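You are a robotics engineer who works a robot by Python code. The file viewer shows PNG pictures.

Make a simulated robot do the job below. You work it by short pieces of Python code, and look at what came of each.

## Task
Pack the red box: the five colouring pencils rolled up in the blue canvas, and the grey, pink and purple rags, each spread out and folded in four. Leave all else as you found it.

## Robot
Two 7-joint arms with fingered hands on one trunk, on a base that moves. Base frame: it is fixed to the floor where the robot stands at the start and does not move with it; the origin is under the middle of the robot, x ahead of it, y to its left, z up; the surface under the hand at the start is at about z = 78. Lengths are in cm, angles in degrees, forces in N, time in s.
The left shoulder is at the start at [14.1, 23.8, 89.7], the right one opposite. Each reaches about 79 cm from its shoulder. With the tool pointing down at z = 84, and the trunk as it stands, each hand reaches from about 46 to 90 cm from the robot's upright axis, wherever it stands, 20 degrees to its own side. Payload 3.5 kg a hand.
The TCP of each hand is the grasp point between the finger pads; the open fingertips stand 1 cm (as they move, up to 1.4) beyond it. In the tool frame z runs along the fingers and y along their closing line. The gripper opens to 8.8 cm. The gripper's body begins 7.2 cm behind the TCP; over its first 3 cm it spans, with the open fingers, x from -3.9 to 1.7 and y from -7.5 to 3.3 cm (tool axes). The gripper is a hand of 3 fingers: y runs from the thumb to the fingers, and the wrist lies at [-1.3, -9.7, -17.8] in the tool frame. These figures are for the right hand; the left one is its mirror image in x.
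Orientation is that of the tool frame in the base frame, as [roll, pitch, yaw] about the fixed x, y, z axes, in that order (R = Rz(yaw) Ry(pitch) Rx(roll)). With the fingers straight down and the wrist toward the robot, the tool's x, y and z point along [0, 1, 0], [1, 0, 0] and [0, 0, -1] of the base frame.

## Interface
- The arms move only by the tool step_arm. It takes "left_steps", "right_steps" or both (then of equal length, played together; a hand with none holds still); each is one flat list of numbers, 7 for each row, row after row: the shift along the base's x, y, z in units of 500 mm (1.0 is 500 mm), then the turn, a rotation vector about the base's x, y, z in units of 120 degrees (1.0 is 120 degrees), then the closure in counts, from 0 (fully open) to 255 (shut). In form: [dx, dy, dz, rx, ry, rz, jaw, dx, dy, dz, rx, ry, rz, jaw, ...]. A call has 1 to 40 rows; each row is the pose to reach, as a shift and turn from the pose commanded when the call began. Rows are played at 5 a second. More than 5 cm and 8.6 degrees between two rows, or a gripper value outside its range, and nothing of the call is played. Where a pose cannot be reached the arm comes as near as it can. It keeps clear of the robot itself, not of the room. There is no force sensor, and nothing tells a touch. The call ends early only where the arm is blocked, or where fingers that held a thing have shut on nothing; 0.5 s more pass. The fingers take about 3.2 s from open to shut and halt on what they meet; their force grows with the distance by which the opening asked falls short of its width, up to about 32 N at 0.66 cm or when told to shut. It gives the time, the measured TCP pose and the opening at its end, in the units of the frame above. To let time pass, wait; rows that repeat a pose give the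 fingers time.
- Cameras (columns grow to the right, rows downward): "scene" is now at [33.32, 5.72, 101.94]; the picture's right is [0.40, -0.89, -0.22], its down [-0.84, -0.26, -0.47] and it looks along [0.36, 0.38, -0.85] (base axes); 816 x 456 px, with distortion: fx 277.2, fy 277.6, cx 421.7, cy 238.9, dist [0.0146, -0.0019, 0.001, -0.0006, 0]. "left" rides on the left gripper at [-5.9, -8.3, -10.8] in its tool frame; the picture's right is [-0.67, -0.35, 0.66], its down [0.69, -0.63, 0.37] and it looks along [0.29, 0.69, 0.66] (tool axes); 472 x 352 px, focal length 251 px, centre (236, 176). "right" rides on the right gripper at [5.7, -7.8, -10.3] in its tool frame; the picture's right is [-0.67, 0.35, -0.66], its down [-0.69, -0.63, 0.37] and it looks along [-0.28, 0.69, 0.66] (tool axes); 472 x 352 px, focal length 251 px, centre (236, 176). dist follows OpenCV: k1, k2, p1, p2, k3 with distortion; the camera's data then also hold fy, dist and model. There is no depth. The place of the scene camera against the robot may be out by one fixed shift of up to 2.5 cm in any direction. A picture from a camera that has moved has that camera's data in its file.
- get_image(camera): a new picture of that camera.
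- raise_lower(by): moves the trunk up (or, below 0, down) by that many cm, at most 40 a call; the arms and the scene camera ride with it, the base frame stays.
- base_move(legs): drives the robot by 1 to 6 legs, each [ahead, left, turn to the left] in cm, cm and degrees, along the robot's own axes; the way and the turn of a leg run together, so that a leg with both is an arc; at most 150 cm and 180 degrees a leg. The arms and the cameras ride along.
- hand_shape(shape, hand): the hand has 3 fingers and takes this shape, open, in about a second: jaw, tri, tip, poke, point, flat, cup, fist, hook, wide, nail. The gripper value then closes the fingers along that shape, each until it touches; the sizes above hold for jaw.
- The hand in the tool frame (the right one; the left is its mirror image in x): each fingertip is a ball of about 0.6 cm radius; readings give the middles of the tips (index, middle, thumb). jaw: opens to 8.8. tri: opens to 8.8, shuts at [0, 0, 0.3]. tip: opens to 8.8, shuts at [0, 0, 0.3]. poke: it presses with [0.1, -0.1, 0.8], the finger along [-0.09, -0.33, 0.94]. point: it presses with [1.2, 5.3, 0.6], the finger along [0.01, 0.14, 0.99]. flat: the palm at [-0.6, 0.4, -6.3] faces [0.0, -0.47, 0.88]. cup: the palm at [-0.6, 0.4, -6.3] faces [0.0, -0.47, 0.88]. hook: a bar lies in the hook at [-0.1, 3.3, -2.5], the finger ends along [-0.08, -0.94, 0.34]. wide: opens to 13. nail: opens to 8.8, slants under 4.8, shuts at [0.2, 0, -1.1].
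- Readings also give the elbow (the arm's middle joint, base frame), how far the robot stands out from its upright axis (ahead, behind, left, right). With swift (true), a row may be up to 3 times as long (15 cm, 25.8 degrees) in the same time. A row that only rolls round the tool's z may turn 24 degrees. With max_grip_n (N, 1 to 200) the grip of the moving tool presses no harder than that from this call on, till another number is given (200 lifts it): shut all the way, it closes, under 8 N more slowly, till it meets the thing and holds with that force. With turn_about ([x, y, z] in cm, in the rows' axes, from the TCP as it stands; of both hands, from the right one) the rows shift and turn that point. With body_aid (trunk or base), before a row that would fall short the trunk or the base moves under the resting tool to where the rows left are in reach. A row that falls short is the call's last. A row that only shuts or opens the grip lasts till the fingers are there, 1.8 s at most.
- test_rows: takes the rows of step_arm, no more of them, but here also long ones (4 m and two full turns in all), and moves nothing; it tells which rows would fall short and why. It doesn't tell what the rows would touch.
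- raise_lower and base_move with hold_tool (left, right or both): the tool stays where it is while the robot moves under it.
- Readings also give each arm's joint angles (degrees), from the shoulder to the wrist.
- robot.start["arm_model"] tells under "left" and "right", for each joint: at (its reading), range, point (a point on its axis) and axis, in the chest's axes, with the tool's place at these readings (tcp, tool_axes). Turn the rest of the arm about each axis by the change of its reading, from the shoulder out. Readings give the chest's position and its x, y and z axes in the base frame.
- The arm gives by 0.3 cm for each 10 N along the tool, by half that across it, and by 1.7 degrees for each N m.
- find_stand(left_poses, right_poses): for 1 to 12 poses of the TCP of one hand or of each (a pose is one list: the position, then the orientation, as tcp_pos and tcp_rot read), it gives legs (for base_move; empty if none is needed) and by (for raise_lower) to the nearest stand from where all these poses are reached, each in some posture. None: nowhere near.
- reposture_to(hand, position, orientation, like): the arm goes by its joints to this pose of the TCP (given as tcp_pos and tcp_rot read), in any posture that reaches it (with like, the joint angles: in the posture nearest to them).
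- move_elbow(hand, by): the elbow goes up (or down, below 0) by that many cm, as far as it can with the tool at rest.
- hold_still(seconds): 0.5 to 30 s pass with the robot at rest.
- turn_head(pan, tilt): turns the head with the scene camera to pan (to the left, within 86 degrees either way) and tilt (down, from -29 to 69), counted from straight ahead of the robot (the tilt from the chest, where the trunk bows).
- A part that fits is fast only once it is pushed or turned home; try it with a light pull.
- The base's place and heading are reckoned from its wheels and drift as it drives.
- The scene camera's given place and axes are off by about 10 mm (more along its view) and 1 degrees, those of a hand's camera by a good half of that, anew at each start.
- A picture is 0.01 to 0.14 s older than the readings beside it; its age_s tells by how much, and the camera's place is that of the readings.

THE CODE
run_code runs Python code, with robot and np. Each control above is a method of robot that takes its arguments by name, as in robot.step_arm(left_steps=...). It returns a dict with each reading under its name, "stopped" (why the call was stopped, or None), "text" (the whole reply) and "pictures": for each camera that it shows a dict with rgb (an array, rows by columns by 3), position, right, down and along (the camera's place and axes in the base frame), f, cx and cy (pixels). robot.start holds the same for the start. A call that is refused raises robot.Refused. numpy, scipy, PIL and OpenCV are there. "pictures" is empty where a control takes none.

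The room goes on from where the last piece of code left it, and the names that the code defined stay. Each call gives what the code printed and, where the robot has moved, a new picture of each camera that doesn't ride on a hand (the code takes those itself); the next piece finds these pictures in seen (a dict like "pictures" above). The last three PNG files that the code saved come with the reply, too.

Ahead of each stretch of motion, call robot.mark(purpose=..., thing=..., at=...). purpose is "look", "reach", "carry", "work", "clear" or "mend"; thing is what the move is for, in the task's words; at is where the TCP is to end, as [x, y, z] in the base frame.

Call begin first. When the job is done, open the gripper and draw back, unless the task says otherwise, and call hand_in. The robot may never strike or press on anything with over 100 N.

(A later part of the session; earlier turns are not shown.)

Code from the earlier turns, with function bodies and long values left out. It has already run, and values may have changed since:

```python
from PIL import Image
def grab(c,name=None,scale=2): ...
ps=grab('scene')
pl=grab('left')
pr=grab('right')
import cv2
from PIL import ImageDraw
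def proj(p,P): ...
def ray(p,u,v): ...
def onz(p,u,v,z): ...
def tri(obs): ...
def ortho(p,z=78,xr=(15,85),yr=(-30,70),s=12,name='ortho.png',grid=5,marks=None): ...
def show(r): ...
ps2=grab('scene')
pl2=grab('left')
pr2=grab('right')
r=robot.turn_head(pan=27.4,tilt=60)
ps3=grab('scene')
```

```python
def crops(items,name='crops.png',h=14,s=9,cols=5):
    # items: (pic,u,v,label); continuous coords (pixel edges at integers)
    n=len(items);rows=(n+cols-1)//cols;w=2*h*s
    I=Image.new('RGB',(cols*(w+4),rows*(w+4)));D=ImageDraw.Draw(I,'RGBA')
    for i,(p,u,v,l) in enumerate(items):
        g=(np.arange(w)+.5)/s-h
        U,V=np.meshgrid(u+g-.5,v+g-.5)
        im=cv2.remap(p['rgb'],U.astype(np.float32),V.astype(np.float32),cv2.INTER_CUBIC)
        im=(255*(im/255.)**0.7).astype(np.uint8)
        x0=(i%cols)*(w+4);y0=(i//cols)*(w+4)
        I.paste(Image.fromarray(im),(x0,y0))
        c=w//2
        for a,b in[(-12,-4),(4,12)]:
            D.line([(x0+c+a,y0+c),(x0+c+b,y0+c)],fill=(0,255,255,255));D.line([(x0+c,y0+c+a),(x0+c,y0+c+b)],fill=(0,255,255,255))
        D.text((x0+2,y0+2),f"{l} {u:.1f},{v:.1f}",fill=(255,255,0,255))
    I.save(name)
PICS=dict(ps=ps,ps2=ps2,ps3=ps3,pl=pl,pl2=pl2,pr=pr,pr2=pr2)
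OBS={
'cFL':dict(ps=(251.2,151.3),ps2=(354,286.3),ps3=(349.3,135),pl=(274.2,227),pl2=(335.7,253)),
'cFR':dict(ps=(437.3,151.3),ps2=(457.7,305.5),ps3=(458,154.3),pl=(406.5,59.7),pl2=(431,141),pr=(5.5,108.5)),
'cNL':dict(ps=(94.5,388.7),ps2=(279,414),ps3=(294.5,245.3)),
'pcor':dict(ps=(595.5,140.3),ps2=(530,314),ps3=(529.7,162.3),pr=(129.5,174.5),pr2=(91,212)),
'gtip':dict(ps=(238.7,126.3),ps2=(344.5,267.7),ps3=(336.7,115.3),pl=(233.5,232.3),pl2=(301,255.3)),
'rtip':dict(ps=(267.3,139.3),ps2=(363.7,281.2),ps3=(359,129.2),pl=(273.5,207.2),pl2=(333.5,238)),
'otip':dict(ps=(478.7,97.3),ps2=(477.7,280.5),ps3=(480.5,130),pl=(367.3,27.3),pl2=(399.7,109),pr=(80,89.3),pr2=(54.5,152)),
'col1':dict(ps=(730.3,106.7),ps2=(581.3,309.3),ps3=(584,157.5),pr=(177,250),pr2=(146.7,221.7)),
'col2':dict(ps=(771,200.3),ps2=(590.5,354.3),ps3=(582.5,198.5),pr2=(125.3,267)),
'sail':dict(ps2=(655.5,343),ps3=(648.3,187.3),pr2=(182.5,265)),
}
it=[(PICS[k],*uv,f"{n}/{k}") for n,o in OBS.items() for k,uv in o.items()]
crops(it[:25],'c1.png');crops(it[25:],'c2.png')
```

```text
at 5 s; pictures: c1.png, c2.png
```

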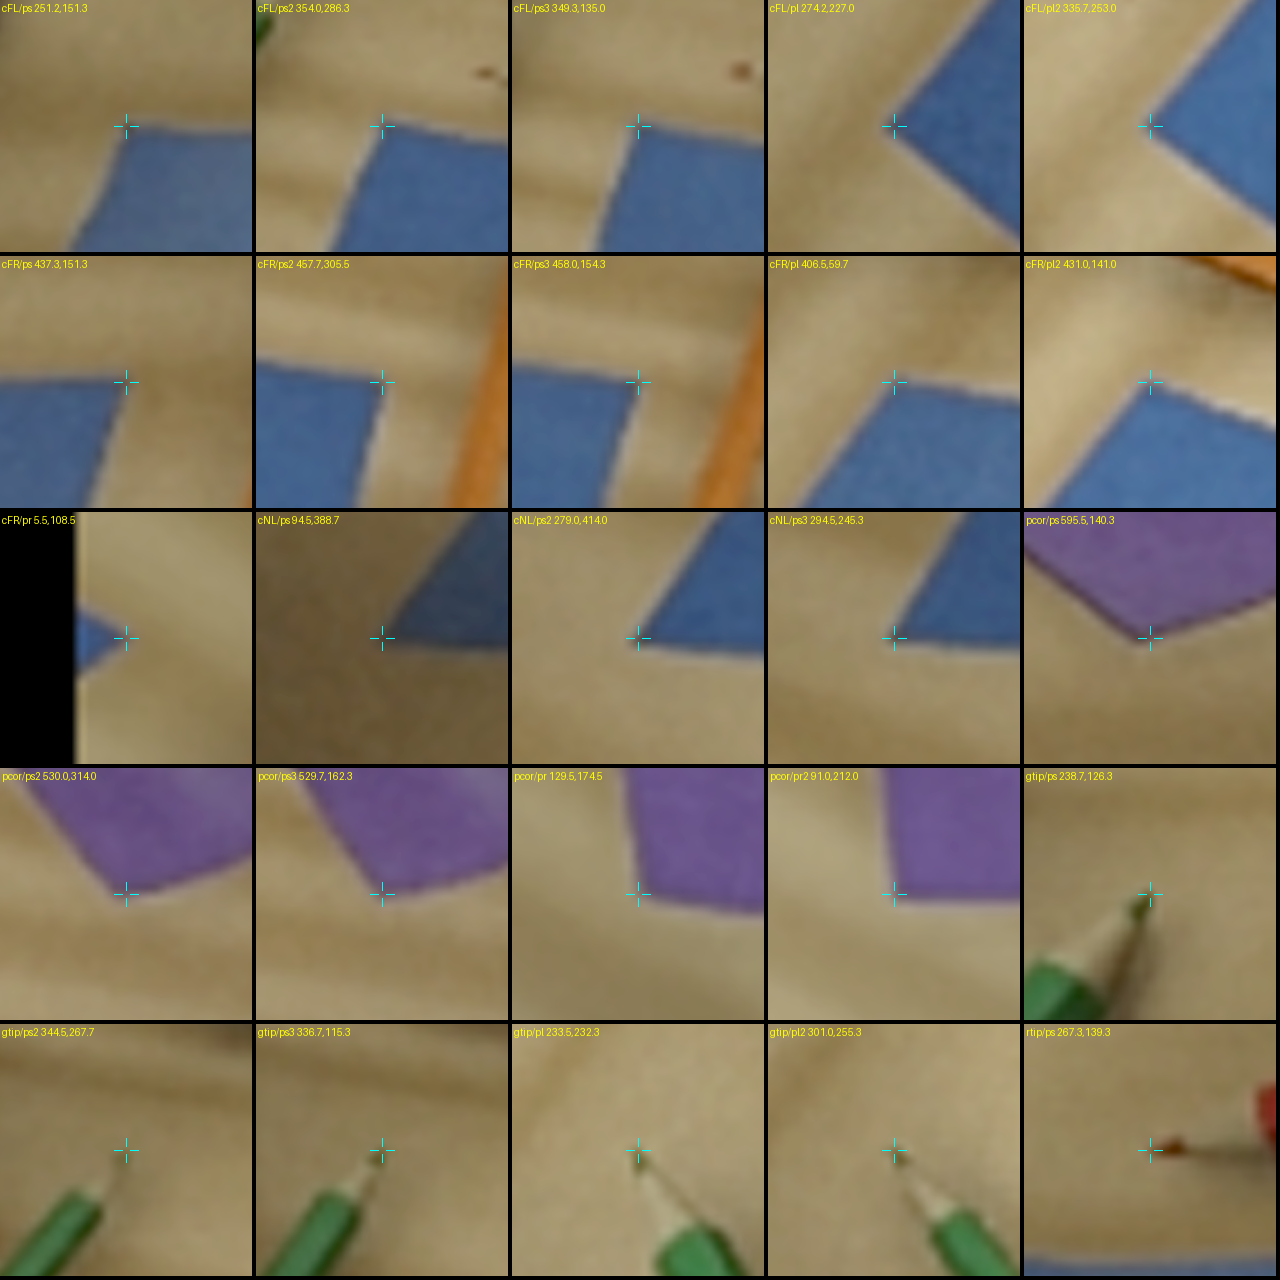

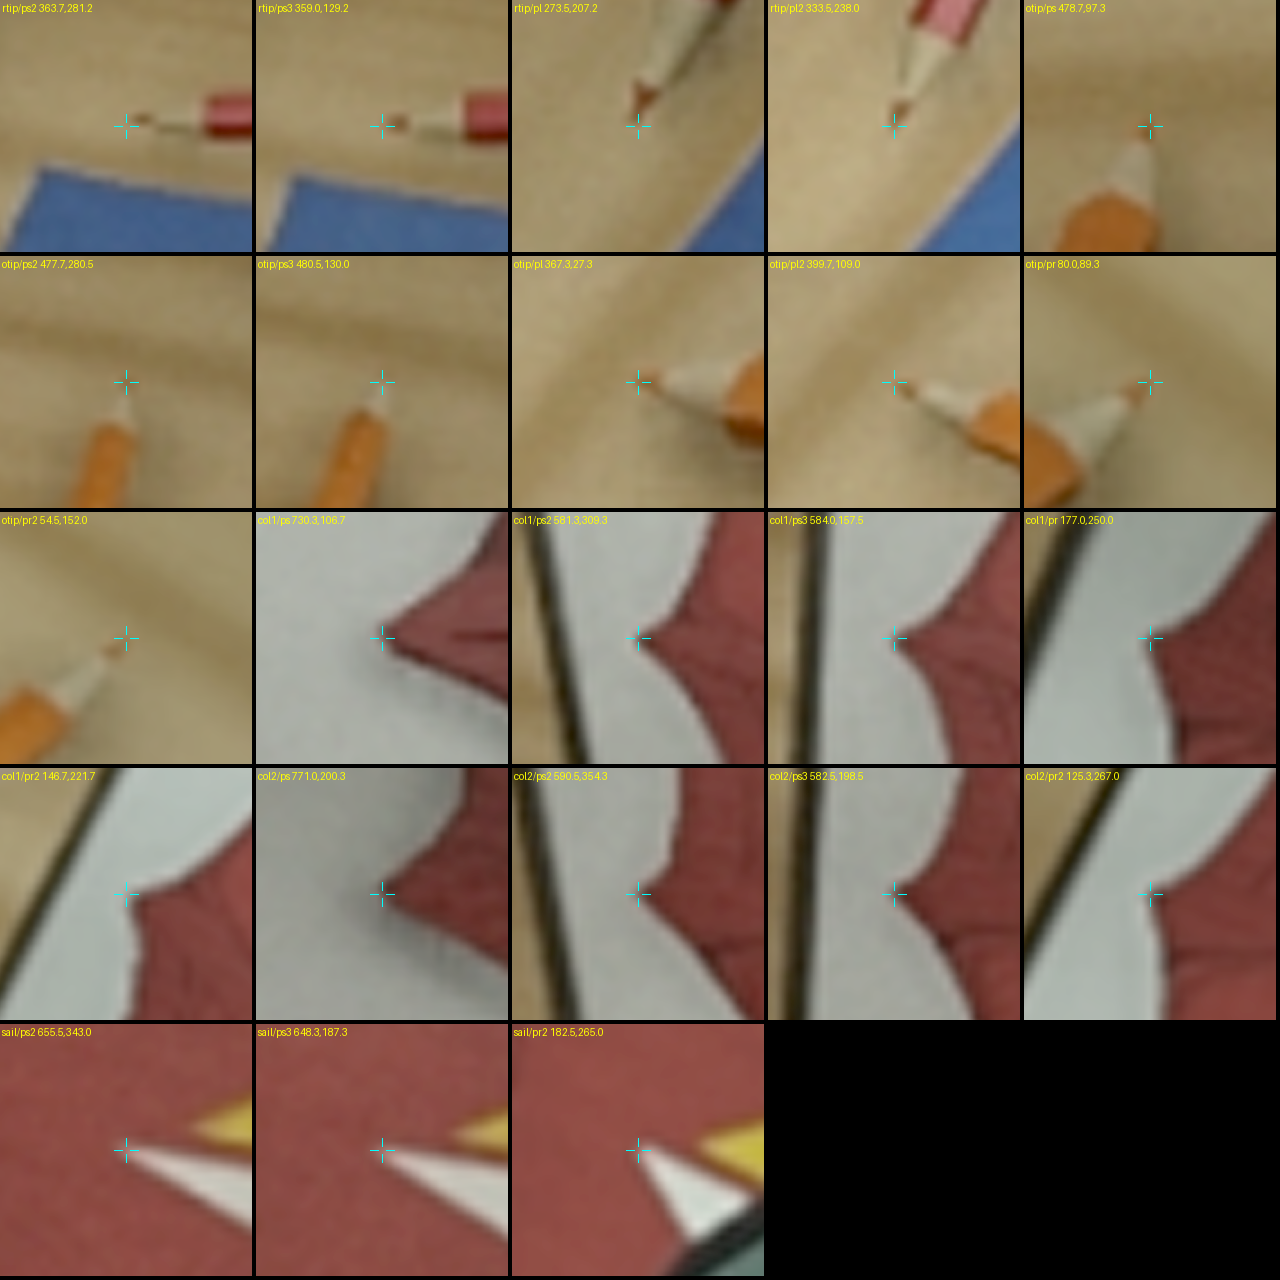

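```python
from scipy.spatial.transform import Rotation as Rot
def Rm(rpy): return Rot.from_euler('xyz',rpy,degrees=True).as_matrix()
def rpy(R): return Rot.from_matrix(R).as_euler('xyz',degrees=True)
def tips(r,h):
    return np.array(r[h+'_tcp_pos'])+np.array(r[h+'_fingertips'])@Rm(r[h+'_tcp_rot']).T
st=robot.get_image(camera='scene')
print(st.keys())
TL=tips(r,'left');TR=tips(r,'right')
it=[]
for nm,p,T in[('pl2',pl2,TL),('pr2',pr2,TR),('ps2L',ps2,TL),('ps2R',ps2,TR)]:
    for i,t in enumerate(T):
        u,v=proj(p,t);it.append((p,u,v,f"{nm}/{i}"))
        print(nm,i,u,v,0.6*p['f']/((t-p['position'])@p['along']))
crops(it,'c1.png',h=25,s=7,cols=3)
```

```text
dict_keys(['stopped', 'text', 'taken', 'pictures'])
pl2 0 220.37802455598347 167.9656488942477 8.464955193914106
pl2 1 209.14750648856543 179.96269403525935 8.209015688736791
pl2 2 280.60874761359406 311.37832833536027 13.736483106853683
pr2 0 251.275151708079 166.2963793424084 8.862576649234146
pr2 1 263.0359419506328 180.3479610534296 8.55555531939072
pr2 2 186.34495683290638 320.4500647935246 14.594448404329489
ps2L 0 311.8943082069801 146.82096227759374 4.035057898274592
ps2L 1 306.34415860280626 146.00681035132988 3.9700699602126477
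ps2L 2 252.0069591954229 175.9189971070888 4.768602858827274
ps2R 0 665.7533707281735 123.14297034566172 5.9389361157713845
ps2R 1 682.2374925231074 126.12573540720945 6.009723608585637
ps2R 2 689.7280158681249 167.3357228299737 7.785027372969052
at 5 s; pictures: c1.png
```

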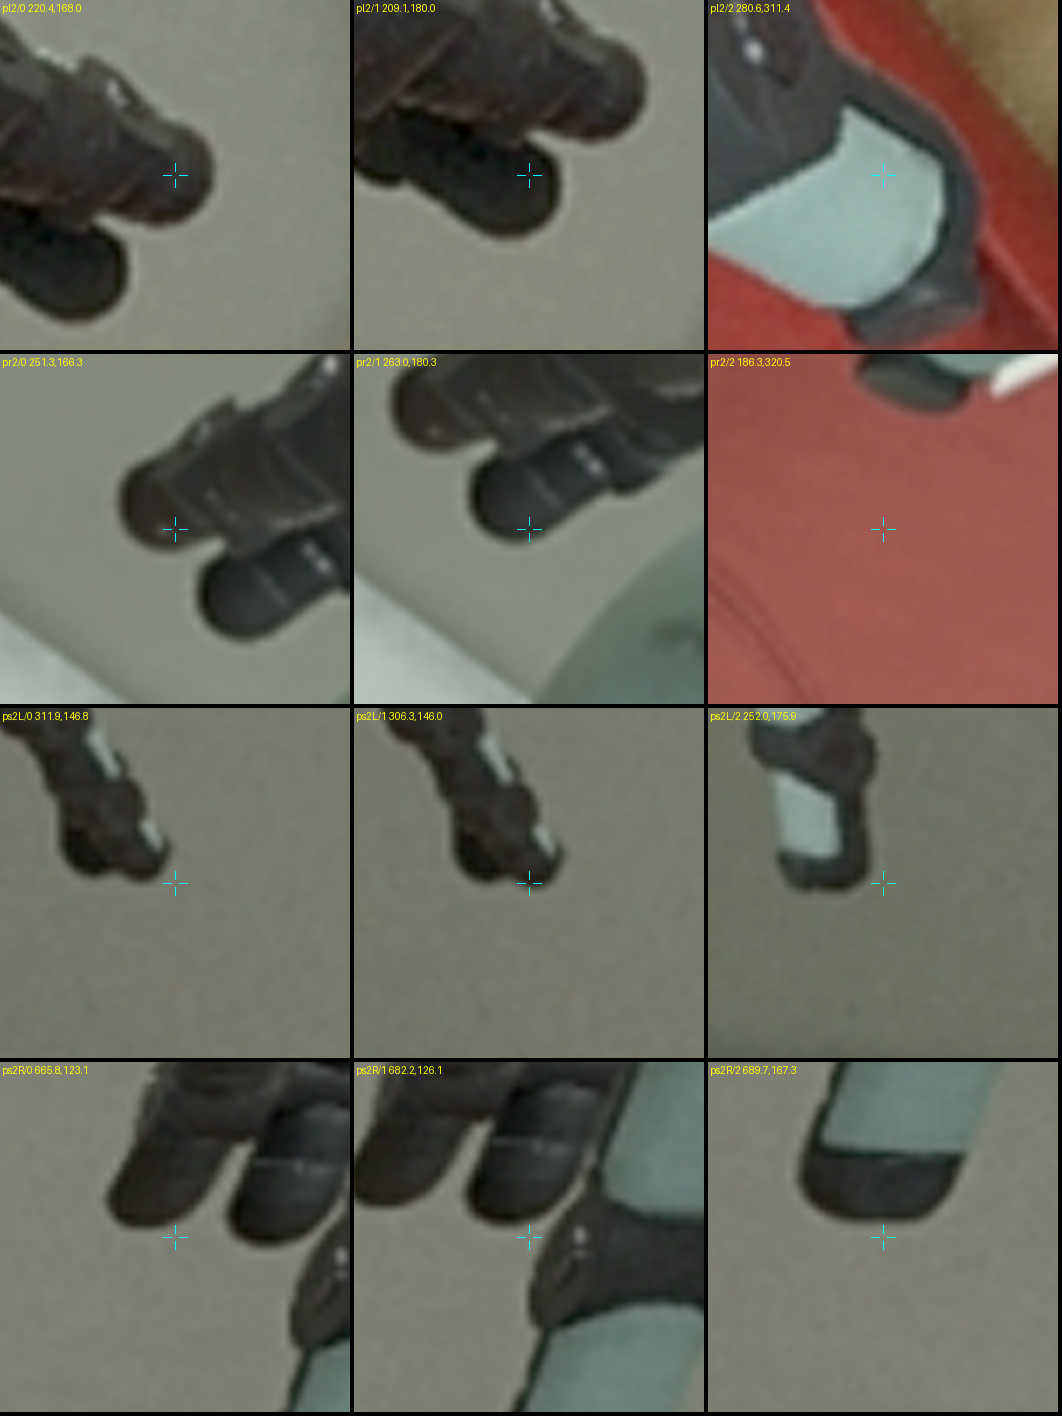

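```python
from scipy.optimize import least_squares
CAM={k:('scene' if k.startswith('ps') else 'left' if k.startswith('pl') else 'right') for k in PICS}
KNOWN=[('pl2',TL[0],(218.3,167.6),1.5),('pl2',TL[1],(206,181.3),1.5),('pr2',TR[0],(250.3,162.4),1.5),('pr2',TR[1],(261.3,175.3),1.5),
('pl2',TL[2],(282,319),7),('pr2',TR[2],(190,289),7),
('ps2',TL[0],(307.3,143.1),1),('ps2',TL[1],(299.9,141.7),1),('ps2',TL[2],(243.7,172.9),1.5),('ps2',TR[0],(661.5,116.7),1),('ps2',TR[1],(678.8,119.1),1),('ps2',TR[2],(689.3,158.4),2)]
def corr(p,c,sh=None):
    M=np.stack([p['right'],p['down'],p['along']],1)
    M2=M@Rot.from_rotvec(np.radians(c[3:6])).as_matrix()
    q=dict(p);q['position']=p['position']+M@c[:3]+(0 if sh is None else sh);q['right'],q['down'],q['along']=M2.T
    return q
HZ=dict(cFL=0.1,cFR=0.1,cNL=0.1,gtip=.55,rtip=.55,otip=.55)
def bundle(verbose=True):
    names=list(OBS)
    x0=np.r_[np.zeros(18+3),78,np.concatenate([tri([(PICS[k],*uv) for k,uv in OBS[n].items()])[0] for n in names])]
    def f(x):
        C=dict(scene=x[0:6],left=x[6:12],right=x[12:18]);sh=x[18:21];zt=x[21]
        Q={k:corr(p,C[CAM[k]],sh if CAM[k]=='scene' else None) for k,p in PICS.items()}
        res=[]
        for i,n in enumerate(names):
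            X=x[22+3*i:25+3*i]
            for k,uv in OBS[n].items(): res+=list((proj(Q[k],X)-uv)/0.6)
            if n in HZ: res.append((X[2]-zt-HZ[n])/0.08)
        for k,X,uv,s in KNOWN: res+=list((proj(Q[k],X)-uv)/s)
        res+=list(x[0:6]/[.7,.7,1.2,.7,.7,.7])+list(x[6:12]/[.4,.4,.7,.4,.4,.4])+list(x[12:18]/[.4,.4,.7,.4,.4,.4])+list(sh/0.7)
        return np.array(res)
    s=least_squares(f,x0,loss='soft_l1',f_scale=2);x=s.x
    cov=np.linalg.inv(s.jac.T@s.jac);sd=np.sqrt(np.diag(cov))
    if verbose:
        np.set_printoptions(precision=2,suppress=True,linewidth=150)
        print('cost',s.cost,len(s.fun));print(x[:18].reshape(3,6));print(sd[:18].reshape(3,6));print('sh',x[18:21],'zt',x[21],sd[21])
        for i,n in enumerate(names):print(n,x[22+3*i:25+3*i],sd[22+3*i:25+3*i])
        print(np.round(s.fun,1))
    return dict(scene=x[0:6],left=x[6:12],right=x[12:18],sh=x[18:21],zt=x[21])
CAL=bundle()
```

```text
cost 275.620593970257 147
[[ 0.47 -0.23  0.06  0.34  0.65  0.39]
 [ 0.12 -0.04 -0.01  0.05  0.2   0.16]
 [ 0.11  0.21 -2.28 -0.42 -0.24 -0.89]]
[[0.42 0.25 0.13 0.1  0.1  0.08]
 [0.09 0.1  0.19 0.17 0.16 0.14]
 [0.12 0.11 0.18 0.2  0.19 0.24]]
sh [-0.45  0.3  -0.92] zt 78.15788766551414 0.14868179935133308
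cFL [48.94 45.05 78.32] [0.16 0.13 0.16]
cFR [54.28 18.42 78.21] [0.16 0.08 0.16]
cNL [19.31 39.47 78.28] [0.13 0.15 0.15]
pcor [58.75  2.97 78.15] [0.23 0.07 0.26]
gtip [52.82 51.18 78.69] [0.17 0.15 0.16]
rtip [51.24 43.45 78.71] [0.16 0.12 0.16]
otip [63.25 16.41 78.68] [0.2  0.08 0.16]
col1 [64.66 -7.27 78.23] [0.26 0.11 0.23]
col2 [54.5  -9.7  77.92] [0.19 0.13 0.23]
sail [ 62.35 -20.92  78.16] [0.43 0.27 0.54]
[  0.8   0.9   0.1  -0.3  -0.4  -0.5   0.1   0.1  -0.4   0.2   0.8  -0.2  -0.3   0.3   0.3   0.1   0.6   0.5  -0.2  -0.3  -0.5  -0.2  -0.8  -0.7
   0.1  -0.3   0.1   0.8  -0.4  -0.1   0.3  -0.6  -0.6  -1.7   0.4   0.1   0.6   1.7   0.6  -0.    0.5  -0.2  -0.3  -0.1   0.7  -0.4  -0.1   0.2
  -0.   -0.1  -0.6  -0.2   0.    0.5   0.5  -0.7   0.1  -0.4  -0.3  -0.2   0.3   0.7   0.1  -0.1  -0.2   0.4  -0.3   1.1  -2.4  -0.2   0.1   0.3
   0.3  -0.2   0.6  -0.9   0.4  -0.3   0.2   0.3  -0.7   0.8  -0.6   0.7  34.2 -93.2  -0.9   1.1   0.1   0.2   0.4   0.1   0.2  -0.3  -0.6  -0.8
  -0.5  -0.6  -0.    0.4   0.6   0.6  -0.3   0.8   0.5  -0.3  -0.7   0.4  -1.1   0.3  -0.7  -1.    0.4  -0.3  -1.2   0.3   0.5   0.9   0.5  -0.5
   1.   -0.8   0.2  -0.4  -0.6  -0.4   0.7  -0.3   0.1   0.5   0.9   0.6   0.3  -0.1  -0.    0.1   0.5   0.4   0.3   0.5  -3.3  -1.   -0.6  -2.2
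  -0.6   0.4  -1.3]
at 5 s; pictures: none, as the robot has not moved
```

```python
OBS['col2']['pr']=OBS['col1'].pop('pr')
CAL=bundle()
def cal(p,c): return corr(p,CAL[c],CAL['sh'] if c=='scene' else None)
q3=cal(ps3,'scene');q2=cal(ps2,'scene');q1=cal(ps,'scene')
ZT=CAL['zt']
for n,uv in dict(NL=(135,225),NR=(563.5,330),FR=(578.5,80),FL=(267.5,43.3),cNR=(422.7,277)).items(): print(n,onz(q3,*uv,ZT))
for n,o in dict(rimNL=[(q3,114.5,203.5),(q2,100,368)],rimNR=[(q3,219,229),(q2,200,394)],rimFR=[(q3,303,83.5),(q2,319,244)],rimFL=[(q3,220,72),(q2,247,234.5),]).items(): print(n,tri(o))
print(tri([(q3,303,83.5),(q2,319,244),(q1,175,84.5)]),tri([(q3,220,72),(q2,247,234.5),(q1,78,95.5)]),tri([(q3,313.5,106),(q2,324.7,259.5),(q1,211,121.5)]))
```

```text
cost 25.733467147955103 147
[[ 0.29 -0.16  0.01  0.38  0.66  0.36]
 [ 0.11 -0.05 -0.01  0.08  0.17  0.13]
 [ 0.03  0.21 -2.29 -0.53 -0.15 -0.68]]
[[0.41 0.25 0.13 0.1  0.1  0.08]
 [0.09 0.1  0.19 0.17 0.16 0.14]
 [0.11 0.11 0.17 0.2  0.18 0.21]]
sh [-0.28  0.18 -0.94] zt 78.20794210174628 0.14601937837807327
cFL [48.96 45.03 78.37] [0.16 0.13 0.16]
cFR [54.31 18.42 78.26] [0.16 0.08 0.16]
cNL [19.36 39.43 78.33] [0.12 0.14 0.15]
pcor [58.67  2.98 78.31] [0.23 0.07 0.25]
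gtip [52.84 51.17 78.74] [0.17 0.15 0.16]
rtip [51.26 43.43 78.76] [0.16 0.12 0.15]
otip [63.28 16.4  78.73] [0.19 0.08 0.16]
col1 [64.87 -7.31 78.21] [0.25 0.11 0.22]
col2 [54.45 -9.64 78.09] [0.18 0.12 0.23]
sail [ 62.07 -20.72  78.59] [0.42 0.26 0.52]
[ 0.8  0.9 -0.  -0.4 -0.3 -0.4  0.   0.  -0.4  0.3  0.8 -0.2 -0.2  0.3  0.3  0.2  0.7  0.4 -0.3 -0.2 -0.4 -0.2 -0.8 -0.6  0.1 -0.3 -0.   0.7 -0.2
 -0.1  0.3 -0.6 -0.6 -1.8  0.6  0.1  0.8  1.9  0.3 -0.1  0.7 -0.2 -0.2 -0.2  0.6 -0.3  0.   0.1 -0.1 -0.1 -0.5 -0.2  0.1  0.6  0.3 -0.8  0.2 -0.3
 -0.4 -0.3  0.4  0.8  0.1  0.1  0.   0.4 -0.3  1.2 -2.2 -0.3  0.   0.3  0.4 -0.2  0.3 -1.   0.4 -0.3  0.  -0.2 -0.4  0.2 -0.1  0.4  0.4 -0.   0.2
  0.2  0.1  0.1 -0.1 -0.2 -0.2 -1.  -0.1  0.  -0.6 -0.5  0.   0.4  0.7  0.7 -0.1  1.   0.6 -0.2 -0.3  0.1 -0.7 -0.1 -0.6 -0.9  0.6 -0.3 -1.3  0.3
  0.4  0.9  0.4 -0.6  1.  -0.6  0.2 -0.1 -0.5 -0.3  0.4 -0.2  0.   0.5  0.9  0.5  0.3 -0.1 -0.   0.2  0.4  0.3  0.1  0.5 -3.3 -1.3 -0.4 -1.7 -0.4
  0.3 -1.3]
NL [ 8.21 74.19 78.21]
NR [ 26.98 -13.14  78.21]
FR [88.86  0.   78.21]
FL [69.47 87.49 78.21]
cNR [24.79 12.84 78.21]
rimNL (array([10.52, 69.27, 87.17]), [0.01186829407471888, 0.011868294074713622])
rimNR (array([15.33, 55.1 , 79.67]), [0.01790465648183843, 0.017904656481828964])
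rimFR (array([52.11, 56.86, 86.31]), [0.07748471777680373, 0.07748471777679242])
rimFL (array([47.71, 79.59, 85.64]), [0.19219939394891242, 0.19219939394891453])
(array([53.44, 58.72, 84.66]), [0.14840615949705674, 0.11597879685030277, 0.04691965854463134]) (array([48.71, 81.75, 84.33]), [0.16769198906317478, 0.2584778690738112, 0.11474871530856288]) (array([53.34, 58.88, 78.43]), [0.039326512845086856, 0.11040261979644353, 0.14938341675702593])
at 5 s; pictures: none, as the robot has not moved
```

```python
TH=np.radians(12.1)
# table frame (u away from the robot, v to the left, z) -> base frame
REG=dict(th=TH,o=np.zeros(3))
def RT(): return Rot.from_euler('z',REG['th']).as_matrix()
def T2B(p): return np.asarray(p,float)@RT().T+REG['o']
def B2T(p): return (np.asarray(p,float)-REG['o'])@RT()
def camT(p):
    q=dict(p);q['position']=B2T(p['position'])
    for k in('right','down','along'):q[k]=p[k]@RT()
    return q
R0=np.array([[0,1,0],[1,0,0],[0,0,-1.]])
def ori(yaw=0,pitch=0,roll=0):
    # yaw: fingers' side turned to the left; pitch>0: tool z leans toward tool y (wrist lower); roll>0: tool z leans to the left
    return Rot.from_euler('z',yaw,degrees=True).as_matrix()@Rot.from_euler('y',-pitch,degrees=True).as_matrix()@Rot.from_euler('x',roll,degrees=True).as_matrix()@R0
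AM=robot.start['arm_model']
def fk(h,q):
    m=AM[h];R=np.eye(3);t=np.zeros(3);pts=[];axs=[]
    for i in range(7):
        a=np.array(m['axis'][i]);a=a/np.linalg.norm(a);p=np.array(m['point'][i])
        pts.append(R@p+t);axs.append(R@a)
        Ri=Rot.from_rotvec(a*np.radians(q[i]-m['at'][i])).as_matrix()
        t=t+R@(p-Ri@p);R=R@Ri
    return R@np.array(m['tcp'])+t,R@np.array(m['tool_axes']).T,np.array(pts),np.array(axs)
for h in('left','right'):
    p,R,pts,_=fk(h,r[h+'_joint angles']);C=np.array(r['chest axes']).T;c=np.array(r['chest position'])
    print(h,C@p+c,r[h+'_tcp_pos'],rpy(C@R),C@pts[3]+c)
def ik(h,p,R,q0,C,c,it=80):
    m=AM[h];lo,hi=np.array(m['range']).T;q=np.array(q0,float);p=C.T@(p-c);R=C.T@R;mid=(lo+hi)/2
    for _ in range(it):
        pp,RR,pts,axs=fk(h,q)
        e=np.r_[p-pp,20*Rot.from_matrix(R@RR.T).as_rotvec()]
        if np.linalg.norm(e)<0.02:break
        J=np.r_[np.cross(axs,pp-pts).T,20*axs.T]
        free=np.ones(7)
        for k in range(2):
            Jf=J*free;dq=Jf.T@np.linalg.solve(Jf@Jf.T+2*np.eye(6),e)
            free=np.where(((q<=lo+2.01)&(dq<0))|((q>=hi-2.01)&(dq>0)),0,free)
        dq=np.degrees(dq);dq*=min(1,15/np.abs(dq).max());q=np.clip(q+dq,lo+2,hi-2)
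    return q,np.linalg.norm(e),C@pts[3]+c
T3=camT(q3)
ortho(T3,z=ZT+0.55,xr=(20,92),yr=(-22,74),s=14,name='o1.png')
T1=camT(q1);TL1=camT(cal(pl,'left'));TL2=camT(cal(pl2,'left'));TR1=camT(cal(pr,'right'));TR2=camT(cal(pr2,'right'))
ortho(TR2,z=ZT+0.55,xr=(50,92),yr=(-22,26),s=20,name='o2.png')
ortho(TL2,z=ZT+0.55,xr=(40,92),yr=(-22,50),s=18,name='o3.png')
```

```text
left [ 38.98  39.71 119.16] [39.45, 39.84, 118.93] [179.75   0.11  89.72] [  6.03  52.81 124.65]
right [ 47.64  -2.9  123.87] [48.12, -2.8, 123.62] [179.79  -0.08  90.11] [ 27.88 -30.94 138.23]
at 5 s; pictures: o1.png, o2.png, o3.png
```

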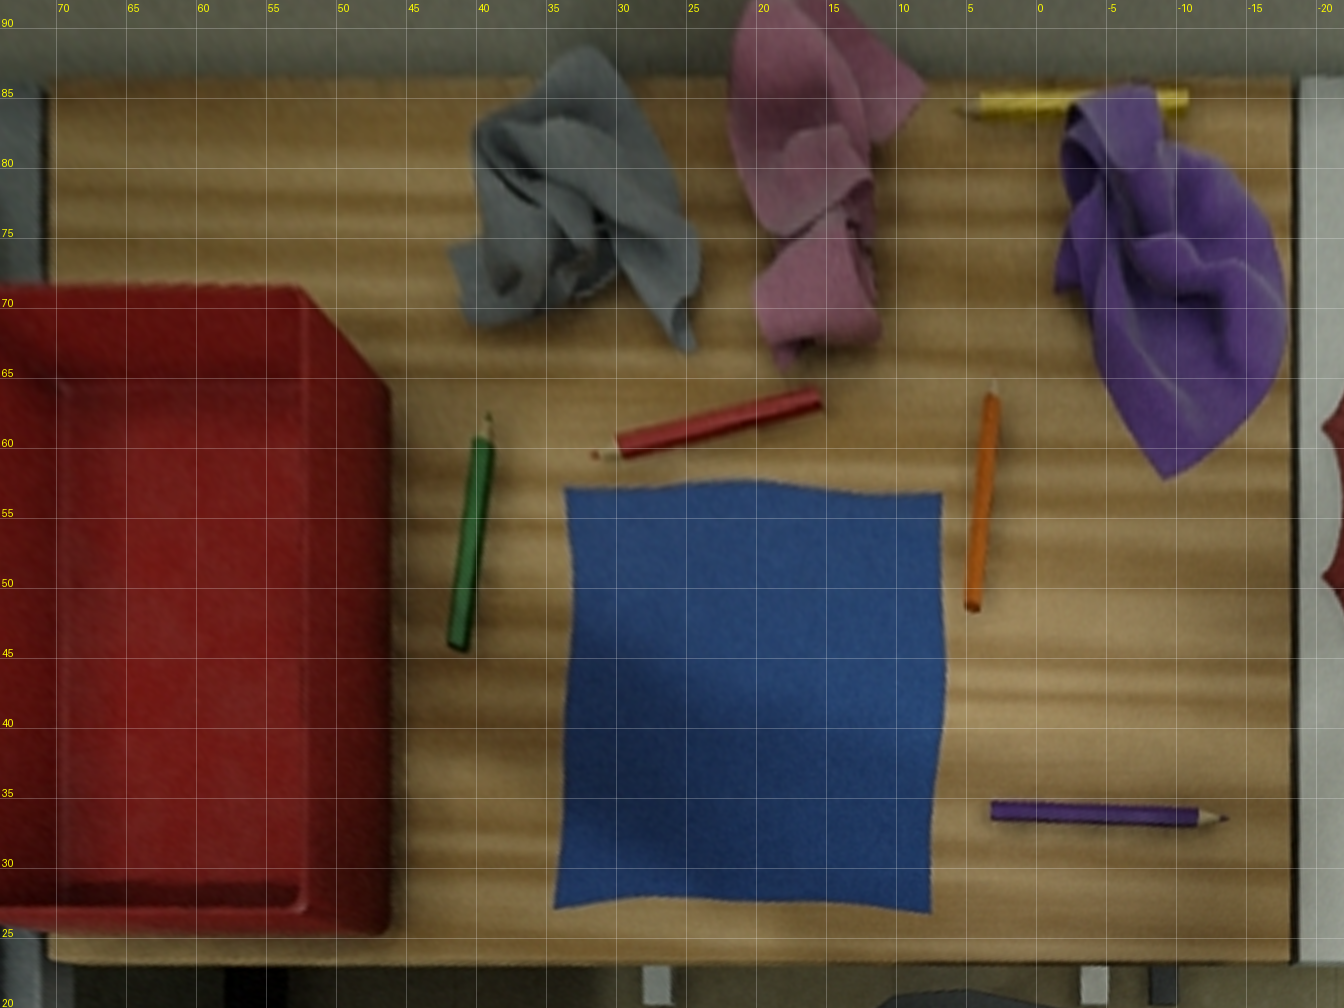

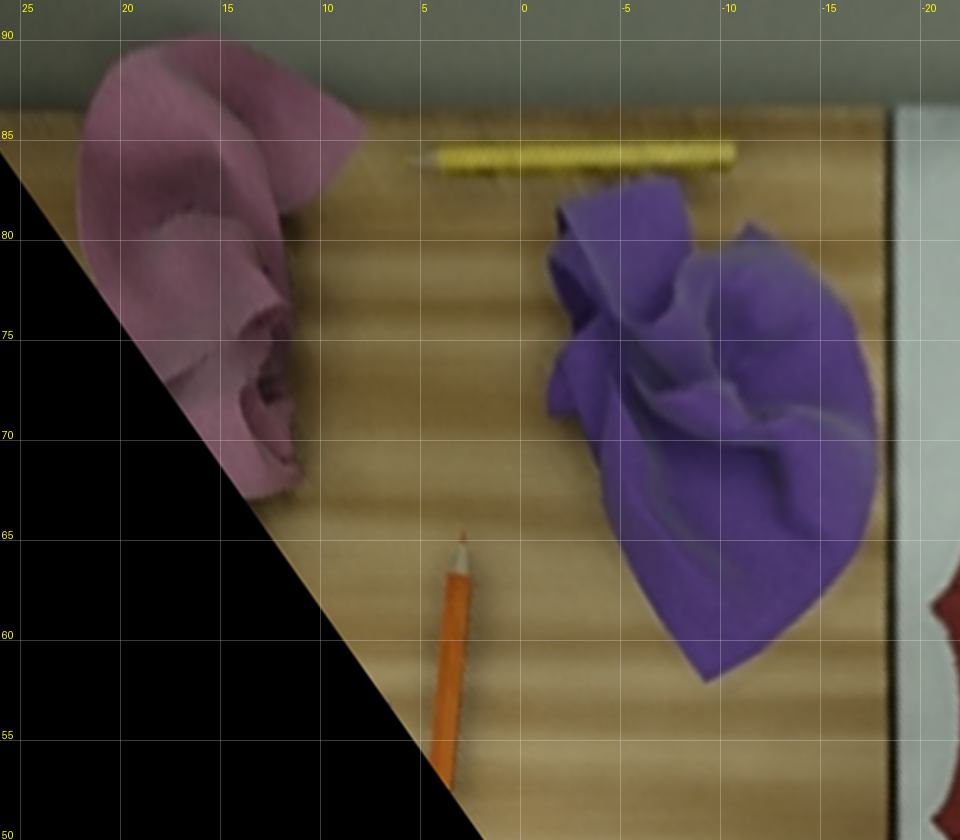

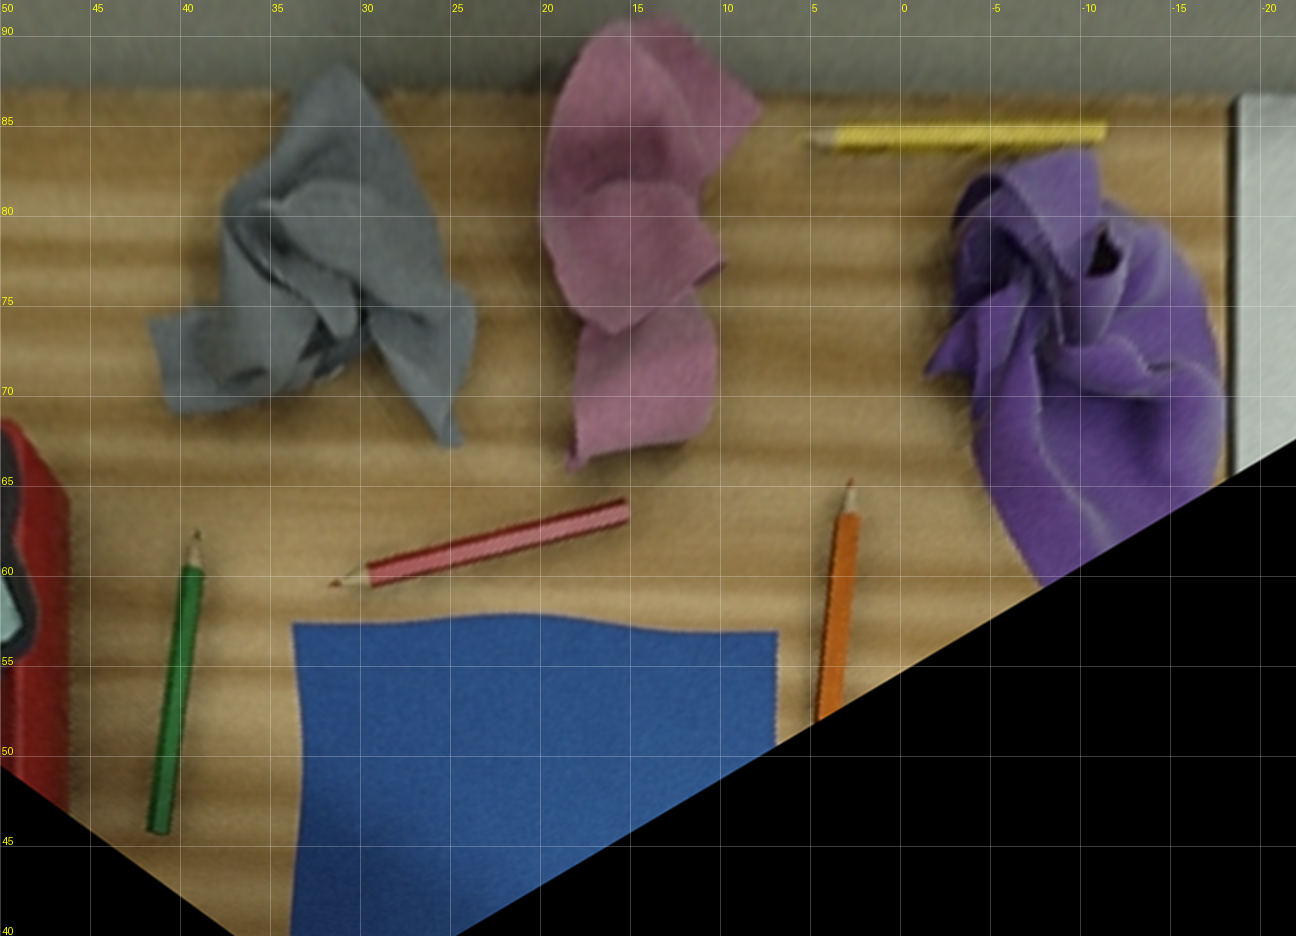

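```python
def chest(tr,u0,v0):
    # tr: travel above lowest (1.4 .. 23.4 known); table frame
    a=(tr-1.4)/22;x=12.3+(1.46-12.3)*a;z=90.12+(115.81-90.12)*a;pt=29.26+(7.55-29.26)*a
    return Rot.from_euler('y',pt,degrees=True).as_matrix(),np.array([u0+x,v0,z])
QN=dict(left=np.array([-31.8,103.7,71.1,112.8,127.7,-96.2,59.1]),right=np.array([134.9,50.6,-86.1,96.7,-115.1,99.2,-135.2]))
tests={'yellow':('right',(84.4,1.2,79.3),ori(0,25)),'red':('left',(61.7,22.8,79),ori(14)),'green':('left',(53.5,40.4,79),ori(-97)),'orange':('right',(56.3,3.8,79),ori(84)),'purple':('right',(33.8,-4.7,79),ori(0)),
'nearL':('left',(28.5,29,79),ori(0)),'nearR':('right',(28.5,12,79),ori(0)),'farL':('left',(56,29,79),ori(0)),'farR':('right',(56,12,79),ori(0)),'box':('left',(45,58,82),ori(-90)),'grey':('left',(68,25,79),ori(0,10))}
for u0 in(0,-6,-12):
  for tr in(1.4,8,15,23.4):
    C,c=chest(tr,u0,20);s=''
    for n,(h,p,R) in tests.items():
        q,e,el=ik(h,np.array(p),R,QN[h],C,c)
        s+=f" {n}:{e:.0f}/{q[3]:.0f}"
    print(u0,tr,s)
print(robot.find_stand(right_poses=[list(T2B((84.4,1.2,79.3)))+list(rpy(RT()@ori(0,25)))])['text'])
print(robot.find_stand(left_poses=[list(T2B(p))+list(rpy(RT()@R)) for h,p,R in tests.values() if h=='left'],right_poses=[list(T2B(p))+list(rpy(RT()@R)) for n,(h,p,R) in tests.items() if h=='right' and n!='yellow'])['text'])
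```

```text
0 1.4  yellow:0/76 red:11/113 green:0/99 orange:9/130 purple:9/142 nearL:9/142 nearR:7/142 farL:3/121 farR:0/126 box:2/110 grey:10/106
0 8  yellow:0/61 red:15/111 green:0/91 orange:2/97 purple:8/142 nearL:11/142 nearR:7/142 farL:5/121 farR:0/120 box:0/102 grey:12/110
0 15  yellow:0/23 red:22/116 green:5/95 orange:0/87 purple:8/142 nearL:10/142 nearR:8/142 farL:15/119 farR:0/109 box:2/97 grey:18/108
0 23.4  yellow:7/7 red:27/118 green:15/103 orange:0/61 purple:5/133 nearL:14/142 nearR:2/133 farL:20/115 farR:0/88 box:8/99 grey:28/109
-6 1.4  yellow:0/48 red:14/104 green:0/81 orange:10/122 purple:5/142 nearL:6/142 nearR:6/142 farL:5/110 farR:0/113 box:3/96 grey:13/97
-6 8  yellow:1/11 red:17/104 green:2/81 orange:0/83 purple:6/142 nearL:7/142 nearR:5/142 farL:7/112 farR:0/106 box:2/90 grey:15/103
-6 15  yellow:5/5 red:26/110 green:8/91 orange:0/67 purple:3/142 nearL:7/142 nearR:1/142 farL:13/109 farR:0/94 box:4/88 grey:21/102
-6 23.4  yellow:13/4 red:30/116 green:19/106 orange:0/18 purple:4/125 nearL:14/142 nearR:1/126 farL:23/115 farR:0/70 box:10/93 grey:31/111
-12 1.4  yellow:3/7 red:17/96 green:2/71 orange:0/72 purple:1/142 nearL:3/142 nearR:3/142 farL:8/100 farR:0/98 box:3/81 grey:17/89
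-12 8  yellow:7/13 red:21/97 green:6/77 orange:0/60 purple:2/142 nearL:4/142 nearR:2/142 farL:10/104 farR:0/90 box:3/78 grey:19/97
-12 15  yellow:11/13 red:29/105 green:12/88 orange:0/33 purple:1/137 nearL:6/140 nearR:0/139 farL:16/103 farR:0/76 box:6/79 grey:28/98
-12 23.4  yellow:19/4 red:33/105 green:23/96 orange:4/19 purple:2/115 nearL:15/137 nearR:1/118 farL:26/111 farR:0/43 box:13/90 grey:35/108
legs: [[0.0, 7.5, 0.0], [0.0, 0.0, 30.0]]
by: -20.0
legs: [[0.0, 22.5, 0.0], [0.0, 0.0, 15.0]]
by: 0.0
at 5 s; pictures: scene
```

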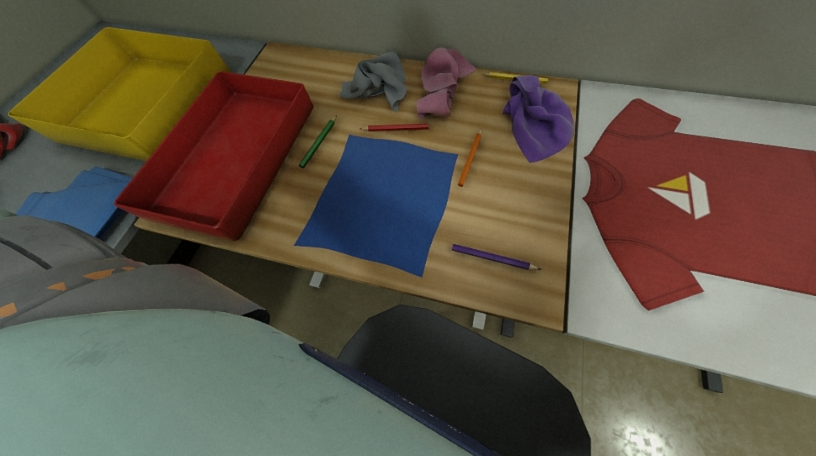

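```python
def rodr(a,t):
    K=np.array([[0,-a[2],a[1]],[a[2],0,-a[0]],[-a[1],a[0],0]]);return np.eye(3)+np.sin(t)*K+(1-np.cos(t))*K@K
_M={}
for h in AM:
    a=np.array(AM[h]['axis']);a/=np.linalg.norm(a,axis=1)[:,None]
    K=np.array([[[0,-x[2],x[1]],[x[2],0,-x[0]],[-x[1],x[0],0]] for x in a])
    U,_,V=np.linalg.svd(np.array(AM[h]['tool_axes']).T)
    _M[h]=(a,np.array(AM[h]['point']),K,K@K,np.array(AM[h]['at']),np.array(AM[h]['tcp']),U@V,np.array(AM[h]['range']))
def fkb(h,Q):
    a,P,K,K2,at,tcp,TA,_=_M[h];n=len(Q);R=np.tile(np.eye(3),(n,1,1));t=np.zeros((n,3));pts=[];axs=[]
    d=np.radians(Q-at)
    for i in range(7):
        pts.append(R@P[i]+t);axs.append(R@a[i])
        Ri=np.eye(3)+np.sin(d[:,i])[:,None,None]*K[i]+(1-np.cos(d[:,i]))[:,None,None]*K2[i]
        t=t+np.einsum('nij,nj->ni',R,P[i]-Ri@P[i]);R=R@Ri
    return R@tcp+t,R@TA,np.stack(pts,1),np.stack(axs,1)
def ikb(h,p,R,C,c,Q0=None,n=150,it=70,mg=3):
    lo,hi=_M[h][7].T
    Q=np.random.default_rng(0).uniform(lo,hi,(n,7)) if Q0 is None else np.array(Q0,float).reshape(-1,7)
    p=C.T@(np.array(p)-c);R=C.T@R
    for _ in range(it):
        pp,RR,pts,axs=fkb(h,Q)
        e=np.c_[p-pp,20*Rot.from_matrix(R@RR.transpose(0,2,1)).as_rotvec()]
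        J=np.concatenate([np.cross(axs,pp[:,None]-pts),20*axs],2).transpose(0,2,1)
        fr=np.ones_like(Q)
        for k in range(2):
            Jf=J*fr[:,None,:];dq=np.einsum('nij,ni->nj',Jf,np.linalg.solve(Jf@Jf.transpose(0,2,1)+2*np.eye(6),e[...,None])[...,0])
            fr=np.where(((Q<=lo+mg+.01)&(dq<0))|((Q>=hi-mg-.01)&(dq>0)),0,fr)
        dq=np.degrees(dq);dq*=np.minimum(1,20/(1e-9+np.abs(dq).max(1)))[:,None];Q=np.clip(Q+dq,lo+mg,hi-mg)
    return Q,np.linalg.norm(e,axis=1),pts[:,3]@C.T+c
def fam(h,p,R,C,c):
    Q,e,el=ikb(h,p,R,C,c);ok=(e<0.2)&(el[:,2]>ZT+12);Q=Q[ok];el=el[ok];sg=1 if h=='left' else -1
    out={}
    for q,l in zip(Q,el):
        out.setdefault((q[1]>90,q[5]*sg>0),[]).append((l[2],q))
    for k,v in out.items():
        v.sort(key=lambda a:a[0]);print('   J2>90' if k[0] else '   J2<90','J6flip' if k[1] else 'J6same',len(v),f"elb z {v[0][0]:.0f}",np.round(v[0][1]),f"{v[-1][0]:.0f}",np.round(v[-1][1]))
C,c=chest(15,-10,20)
for n,(h,p,R) in tests.items():
    print(n,h);fam(h,p,R,C,c)
```

```text
yellow right
red left
   J2<90 J6same 52 elb z 92 [ 77.  -7.   4.  48.   5. -90.  64.] 111 [ 120.   11. -143.   49.  123.  -44.   90.]
   J2<90 J6flip 31 elb z 92 [  77.   -3.   -4.   48.  139.   92. -166.] 111 [ 121.   10. -143.   49.  -79.   43. -112.]
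green left
   J2<90 J6same 47 elb z 92 [  72.   17.   21.   49.   95. -144.  -34.] 110 [ 112.   40. -144.   49. -144.  -77.  -92.]
   J2<90 J6flip 49 elb z 92 [ 72.  16.  22.  49. 159. 145.  30.] 110 [ 110.   43. -136.   49.  -15.   76.   48.]
orange right
   J2<90 J6flip 54 elb z 92 [  74.   13.   20.   47.   79. -125.  -35.] 110 [ 113.   36. -144.   48. -144.  -66.  -83.]
   J2<90 J6same 42 elb z 92 [ 75.  10.  28.  47. 161. 128.  52.] 110 [ 111.   38. -138.   48.   -7.   65.   64.]
purple right
   J2>90 J6flip 10 elb z 115 [-63. 135.  53. 134.  49. -61. 122.] 119 [-45. 144.  33. 135.  42. -53. 135.]
   J2<90 J6flip 14 elb z 95 [ 32.  71. -29. 140.  64. -97.  96.] 118 [ 127.   76. -144.  141.   38.  -61.  136.]
nearL left
nearR right
   J2<90 J6same 14 elb z 121 [ 134.   30. -130.  141. -161.   79.  -48.] 125 [ 152.    9. -144.  140. -161.   56.  -12.]
   J2<90 J6flip 3 elb z 125 [ 148.   15. -141.  141.   53.  -62. -169.] 125 [ 152.    9. -144.  140.   49.  -56. -162.]
farL left
   J2<90 J6flip 21 elb z 99 [  82.   40.  -65.   83. -161.   83. -139.] 118 [ 129.   27. -144.   82. -111.   27.  -85.]
   J2<90 J6same 18 elb z 92 [ 69.  30. -41.  83.  57. -96.  79.] 118 [ 129.   27. -144.   82.   82.  -27.  108.]
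farR right
   J2<90 J6same 22 elb z 99 [  84.   39.  -67.   82. -161.   83. -138.] 117 [ 129.   25. -144.   81. -109.   27.  -86.]
   J2<90 J6flip 18 elb z 91 [ 70.  28. -42.  81.  56. -96.  80.] 117 [ 129.   25. -144.   81.   85.  -27.  108.]
box left
   J2<90 J6same 41 elb z 91 [  51.   46.    9.   68.  137. -148.  -21.] 115 [ 117.   71. -144.   69. -159.  -76.  -97.]
   J2<90 J6flip 42 elb z 91 [  51.   47.    8.   68. -161.  146.   40.] 115 [ 115.   73. -138.   69.  -27.   76.   43.]
grey left
   J2<90 J6same 56 elb z 94 [ 82.  -2.   9.  34.  -0. -61.  39.] 106 [ 112.   11. -144.   35.  118.  -28.   69.]
   J2<90 J6flip 44 elb z 95 [  82.    3.   -7.   34.  159.   62. -168.] 106 [ 112.   11. -144.   35.  -76.   28. -125.]
at 5 s; pictures: none, as the robot has not moved
```

```python
from scipy.interpolate import CubicHermiteSpline, PchipInterpolator
S={}
CMD={}
def sync(r,hands=('left','right')):
    S.update({k:v for k,v in r.items() if k not in('pictures',)})
    for h in hands:
        g=CMD[h]['g'] if h in CMD else 0
        CMD[h]=dict(p=np.array(r[h+'_tcp_pos'],float),R=Rm(r[h+'_tcp_rot']),g=g)
def ypr(RTf):
    a=Rot.from_matrix(RTf@R0.T).as_euler('ZYX',degrees=True);return np.array([a[0],-a[1],a[2]])
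def poseT(h,meas=False):
    if meas: return np.r_[B2T(S[h+'_tcp_pos']),ypr(RT().T@Rm(S[h+'_tcp_rot']))]
    return np.r_[B2T(CMD[h]['p']),ypr(RT().T@CMD[h]['R'])]
def tipsT(h): return B2T(tips(S,h))
def G(w): return float(np.clip(255*(1-w/8.8),0,255))
def stat(hands=('left','right')):
    for h in hands: print(h,'meas',np.round(poseT(h,1),2),'cmd',np.round(poseT(h),2),'w',S[h+'_grip_width'],'q',np.round(S[h+'_joint angles']),'elb',np.round(B2T(S[h+'_elbow'])))
    print('t',S['time'],'trunk',S['trunk travel left (down, up)'],'stopped',S['stopped'])
def rows_from(h,P):
    out=[]
    for x in P:
        p=T2B(x[:3]);R=RT()@ori(*x[3:6])
        out+=list((p-CMD[h]['p'])/50)+list(np.degrees(Rot.from_matrix(R@CMD[h]['R'].T).as_rotvec())/120)+[float(np.clip(x[6],0,255))]
    return [float(a) for a in out]
def plan(L=None,R=None,v=3.2,w=5.8):
    # waypoints: (u,v,z,yaw,pitch,roll,width|None[,speed])
    W={h:a for h,a in(('left',L),('right',R)) if a is not None};n=len(next(iter(W.values())));K={};d=np.full(n,0.6)
    for h,a in W.items():
        k=[np.r_[poseT(h),CMD[h]['g']]]
        for i,x in enumerate(a):
            x=list(x);g=k[-1][6] if len(x)<7 or x[6] is None else G(x[6])
            y=np.array([k[-1][j] if x[j] is None else x[j] for j in range(6)]+[g],float)
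            ang=np.degrees(Rot.from_matrix(ori(*y[3:6])@ori(*k[-1][3:6]).T).magnitude())
            d[i]=max(d[i],np.linalg.norm(y[:3]-k[-1][:3])/(x[7] if len(x)>7 else v),ang/w,abs(g-k[-1][6])/18)
            k.append(y)
        K[h]=np.array(k)
    t=np.r_[0,np.cumsum(d)];N=max(1,int(np.ceil(t[-1])))
    while True:
        P={};ok=True
        for h,k in K.items():
            dv=PchipInterpolator(t,k).derivative()(t) if n>1 else np.zeros_like(k)
            sl=np.diff(k,axis=0)/d[:,None];dv[0]=0.3*sl[0];dv[-1]=0.2*sl[-1]
            P[h]=CubicHermiteSpline(t,k,dv)(np.linspace(0,t[-1],N+1))
            if np.linalg.norm(np.diff(P[h][:,:3],axis=0),axis=1).max()>4.8: ok=False
            Rs=Rot.from_matrix(np.array([ori(*x[3:6]) for x in P[h]]))
            if np.degrees((Rs[1:]*Rs[:-1].inv()).magnitude()).max()>8.3: ok=False
        if ok: return {h:p[1:] for h,p in P.items()}
        N+=1
def play(P,**kw):
    N=len(next(iter(P.values())));nc=int(np.ceil(N/40));ed=np.linspace(0,N,nc+1).round().astype(int)
    for a,b in zip(ed[:-1],ed[1:]):
        r=robot.step_arm(**{h+'_steps':rows_from(h,p[a:b]) for h,p in P.items()},**kw)
        S.update({k:v for k,v in r.items() if k!='pictures'})
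        for h,p in P.items():
            x=p[b-1];CMD[h]=dict(p=T2B(x[:3]),R=RT()@ori(*x[3:6]),g=float(np.clip(x[6],0,255)))
        bad=r['stopped'] or any(np.linalg.norm(CMD[h]['p']-r[h+'_tcp_pos'])>0.9 for h in P)
        if bad:
            print('!!',r['text'][:700]);sync(r,list(P));return False
    return True
def test(P):
    N=len(next(iter(P.values())));ix=np.unique(np.linspace(0,N-1,min(N,40)).round().astype(int))
    t=robot.test_rows(**{h+'_steps':rows_from(h,p[ix]) for h,p in P.items()})['text'];return t
def go(L=None,R=None,v=3.2,w=5.8,**kw): return play(plan(L,R,v,w),**kw)
def grip(L=None,R=None,**kw):
    return play({h:np.array([np.r_[poseT(h),G(x)]]) for h,x in(('left',L),('right',R)) if x is not None},**kw)
def pic(c,name=None,scale=2,gam=0.8):
    p=robot.get_image(camera=c)['pictures'][c];q=camT(cal(p,c));q['raw']=p
    if name:
        im=Image.fromarray((255*(p['rgb']/255.)**gam).astype(np.uint8));im.resize((int(im.width*scale),int(im.height*scale)),Image.LANCZOS).save(name)
    return q
_ortho=ortho
def ortho(p,z=None,xr=(20,92),yr=(-22,74),s=14,name='o1.png',grid=5,marks=None,gam=0.8):
    q=dict(p);q['cx']=p['cx']-.5;q['cy']=p['cy']-.5;q['rgb']=(255*(p['rgb']/255.)**gam).astype(np.uint8)
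    return _ortho(q,ZT if z is None else z,xr,yr,s,name,grid,marks)
robot.mark(purpose="reach",thing="the colouring pencils and the blue canvas",at=[35,23,123])
r=robot.base_move(legs=[[-9.8,18.35,12.2]]);print(r['text'])
r=robot.turn_head(pan=0,tilt=52);sync(r)
print(B2T(r['robot x, y, heading'][:2]+[0]))
A=pic('scene','scene.png');ortho(A,name='o1.png');stat()
```

```text
time: 6.7
left_tcp_pos: [18.12, 65.09, 118.94]
left_tcp_rot: [179.9, 0.2, 102.2]
left_grip_width: 8.78
left_shape: jaw
left_fingertips: [[-0.43, 4.85, 0.23], [0.89, 4.99, 0.35], [0.01, -5.03, 0.08]]
left_joint angles: [-31.8, 103.6, 71.4, 112.7, 127.9, -96.4, 59.0]
left_elbow: [-16.9, 70.3, 124.7]
right_tcp_pos: [35.74, 25.31, 123.72]
right_tcp_rot: [180.0, 0.1, 102.5]
right_grip_width: 8.78
right_shape: jaw
right_fingertips: [[0.52, 4.89, 0.15], [-0.89, 5.01, 0.34], [-0.06, -4.96, 0.15]]
right_joint angles: [135.2, 50.7, -86.1, 96.7, -115.1, 99.4, -135.3]
right_elbow: [22.5, -6.7, 138.3]
trunk travel left (down, up): [-23.5, 22.0]
robot x, y, heading: [-11.61, 17.63, 12.6]
stands out: [54.0, 25.0, 60.0, 37.0]
chest position: [-10.7, 18.02, 115.81]
chest axes: [[0.9682, 0.2138, -0.1297], [-0.216, 0.9764, -0.0031], [0.126, 0.031, 0.9915]]
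head pan, tilt: [27.4, 60.0]
[-7.65 19.66  0.  ]
left meas [ 31.5   59.63 118.97  -0.    -0.    -0.1 ] cmd [ 31.5   59.63 118.97  -0.    -0.    -0.1 ] w 8.78 q [-32. 104.  71. 113. 128. -96.  59.] elb [ -2.  72. 125.]
right meas [ 40.35  17.05 123.69   0.4   -0.1   -0.  ] cmd [ 40.35  17.05 123.69   0.4   -0.1   -0.  ] w 8.78 q [ 135.   51.  -86.   97. -115.   99. -135.] elb [ 21. -11. 138.]
t 8.0 trunk [-23.5, 22.0] stopped None
at 8 s; pictures: scene, scene.png, o1.png
```

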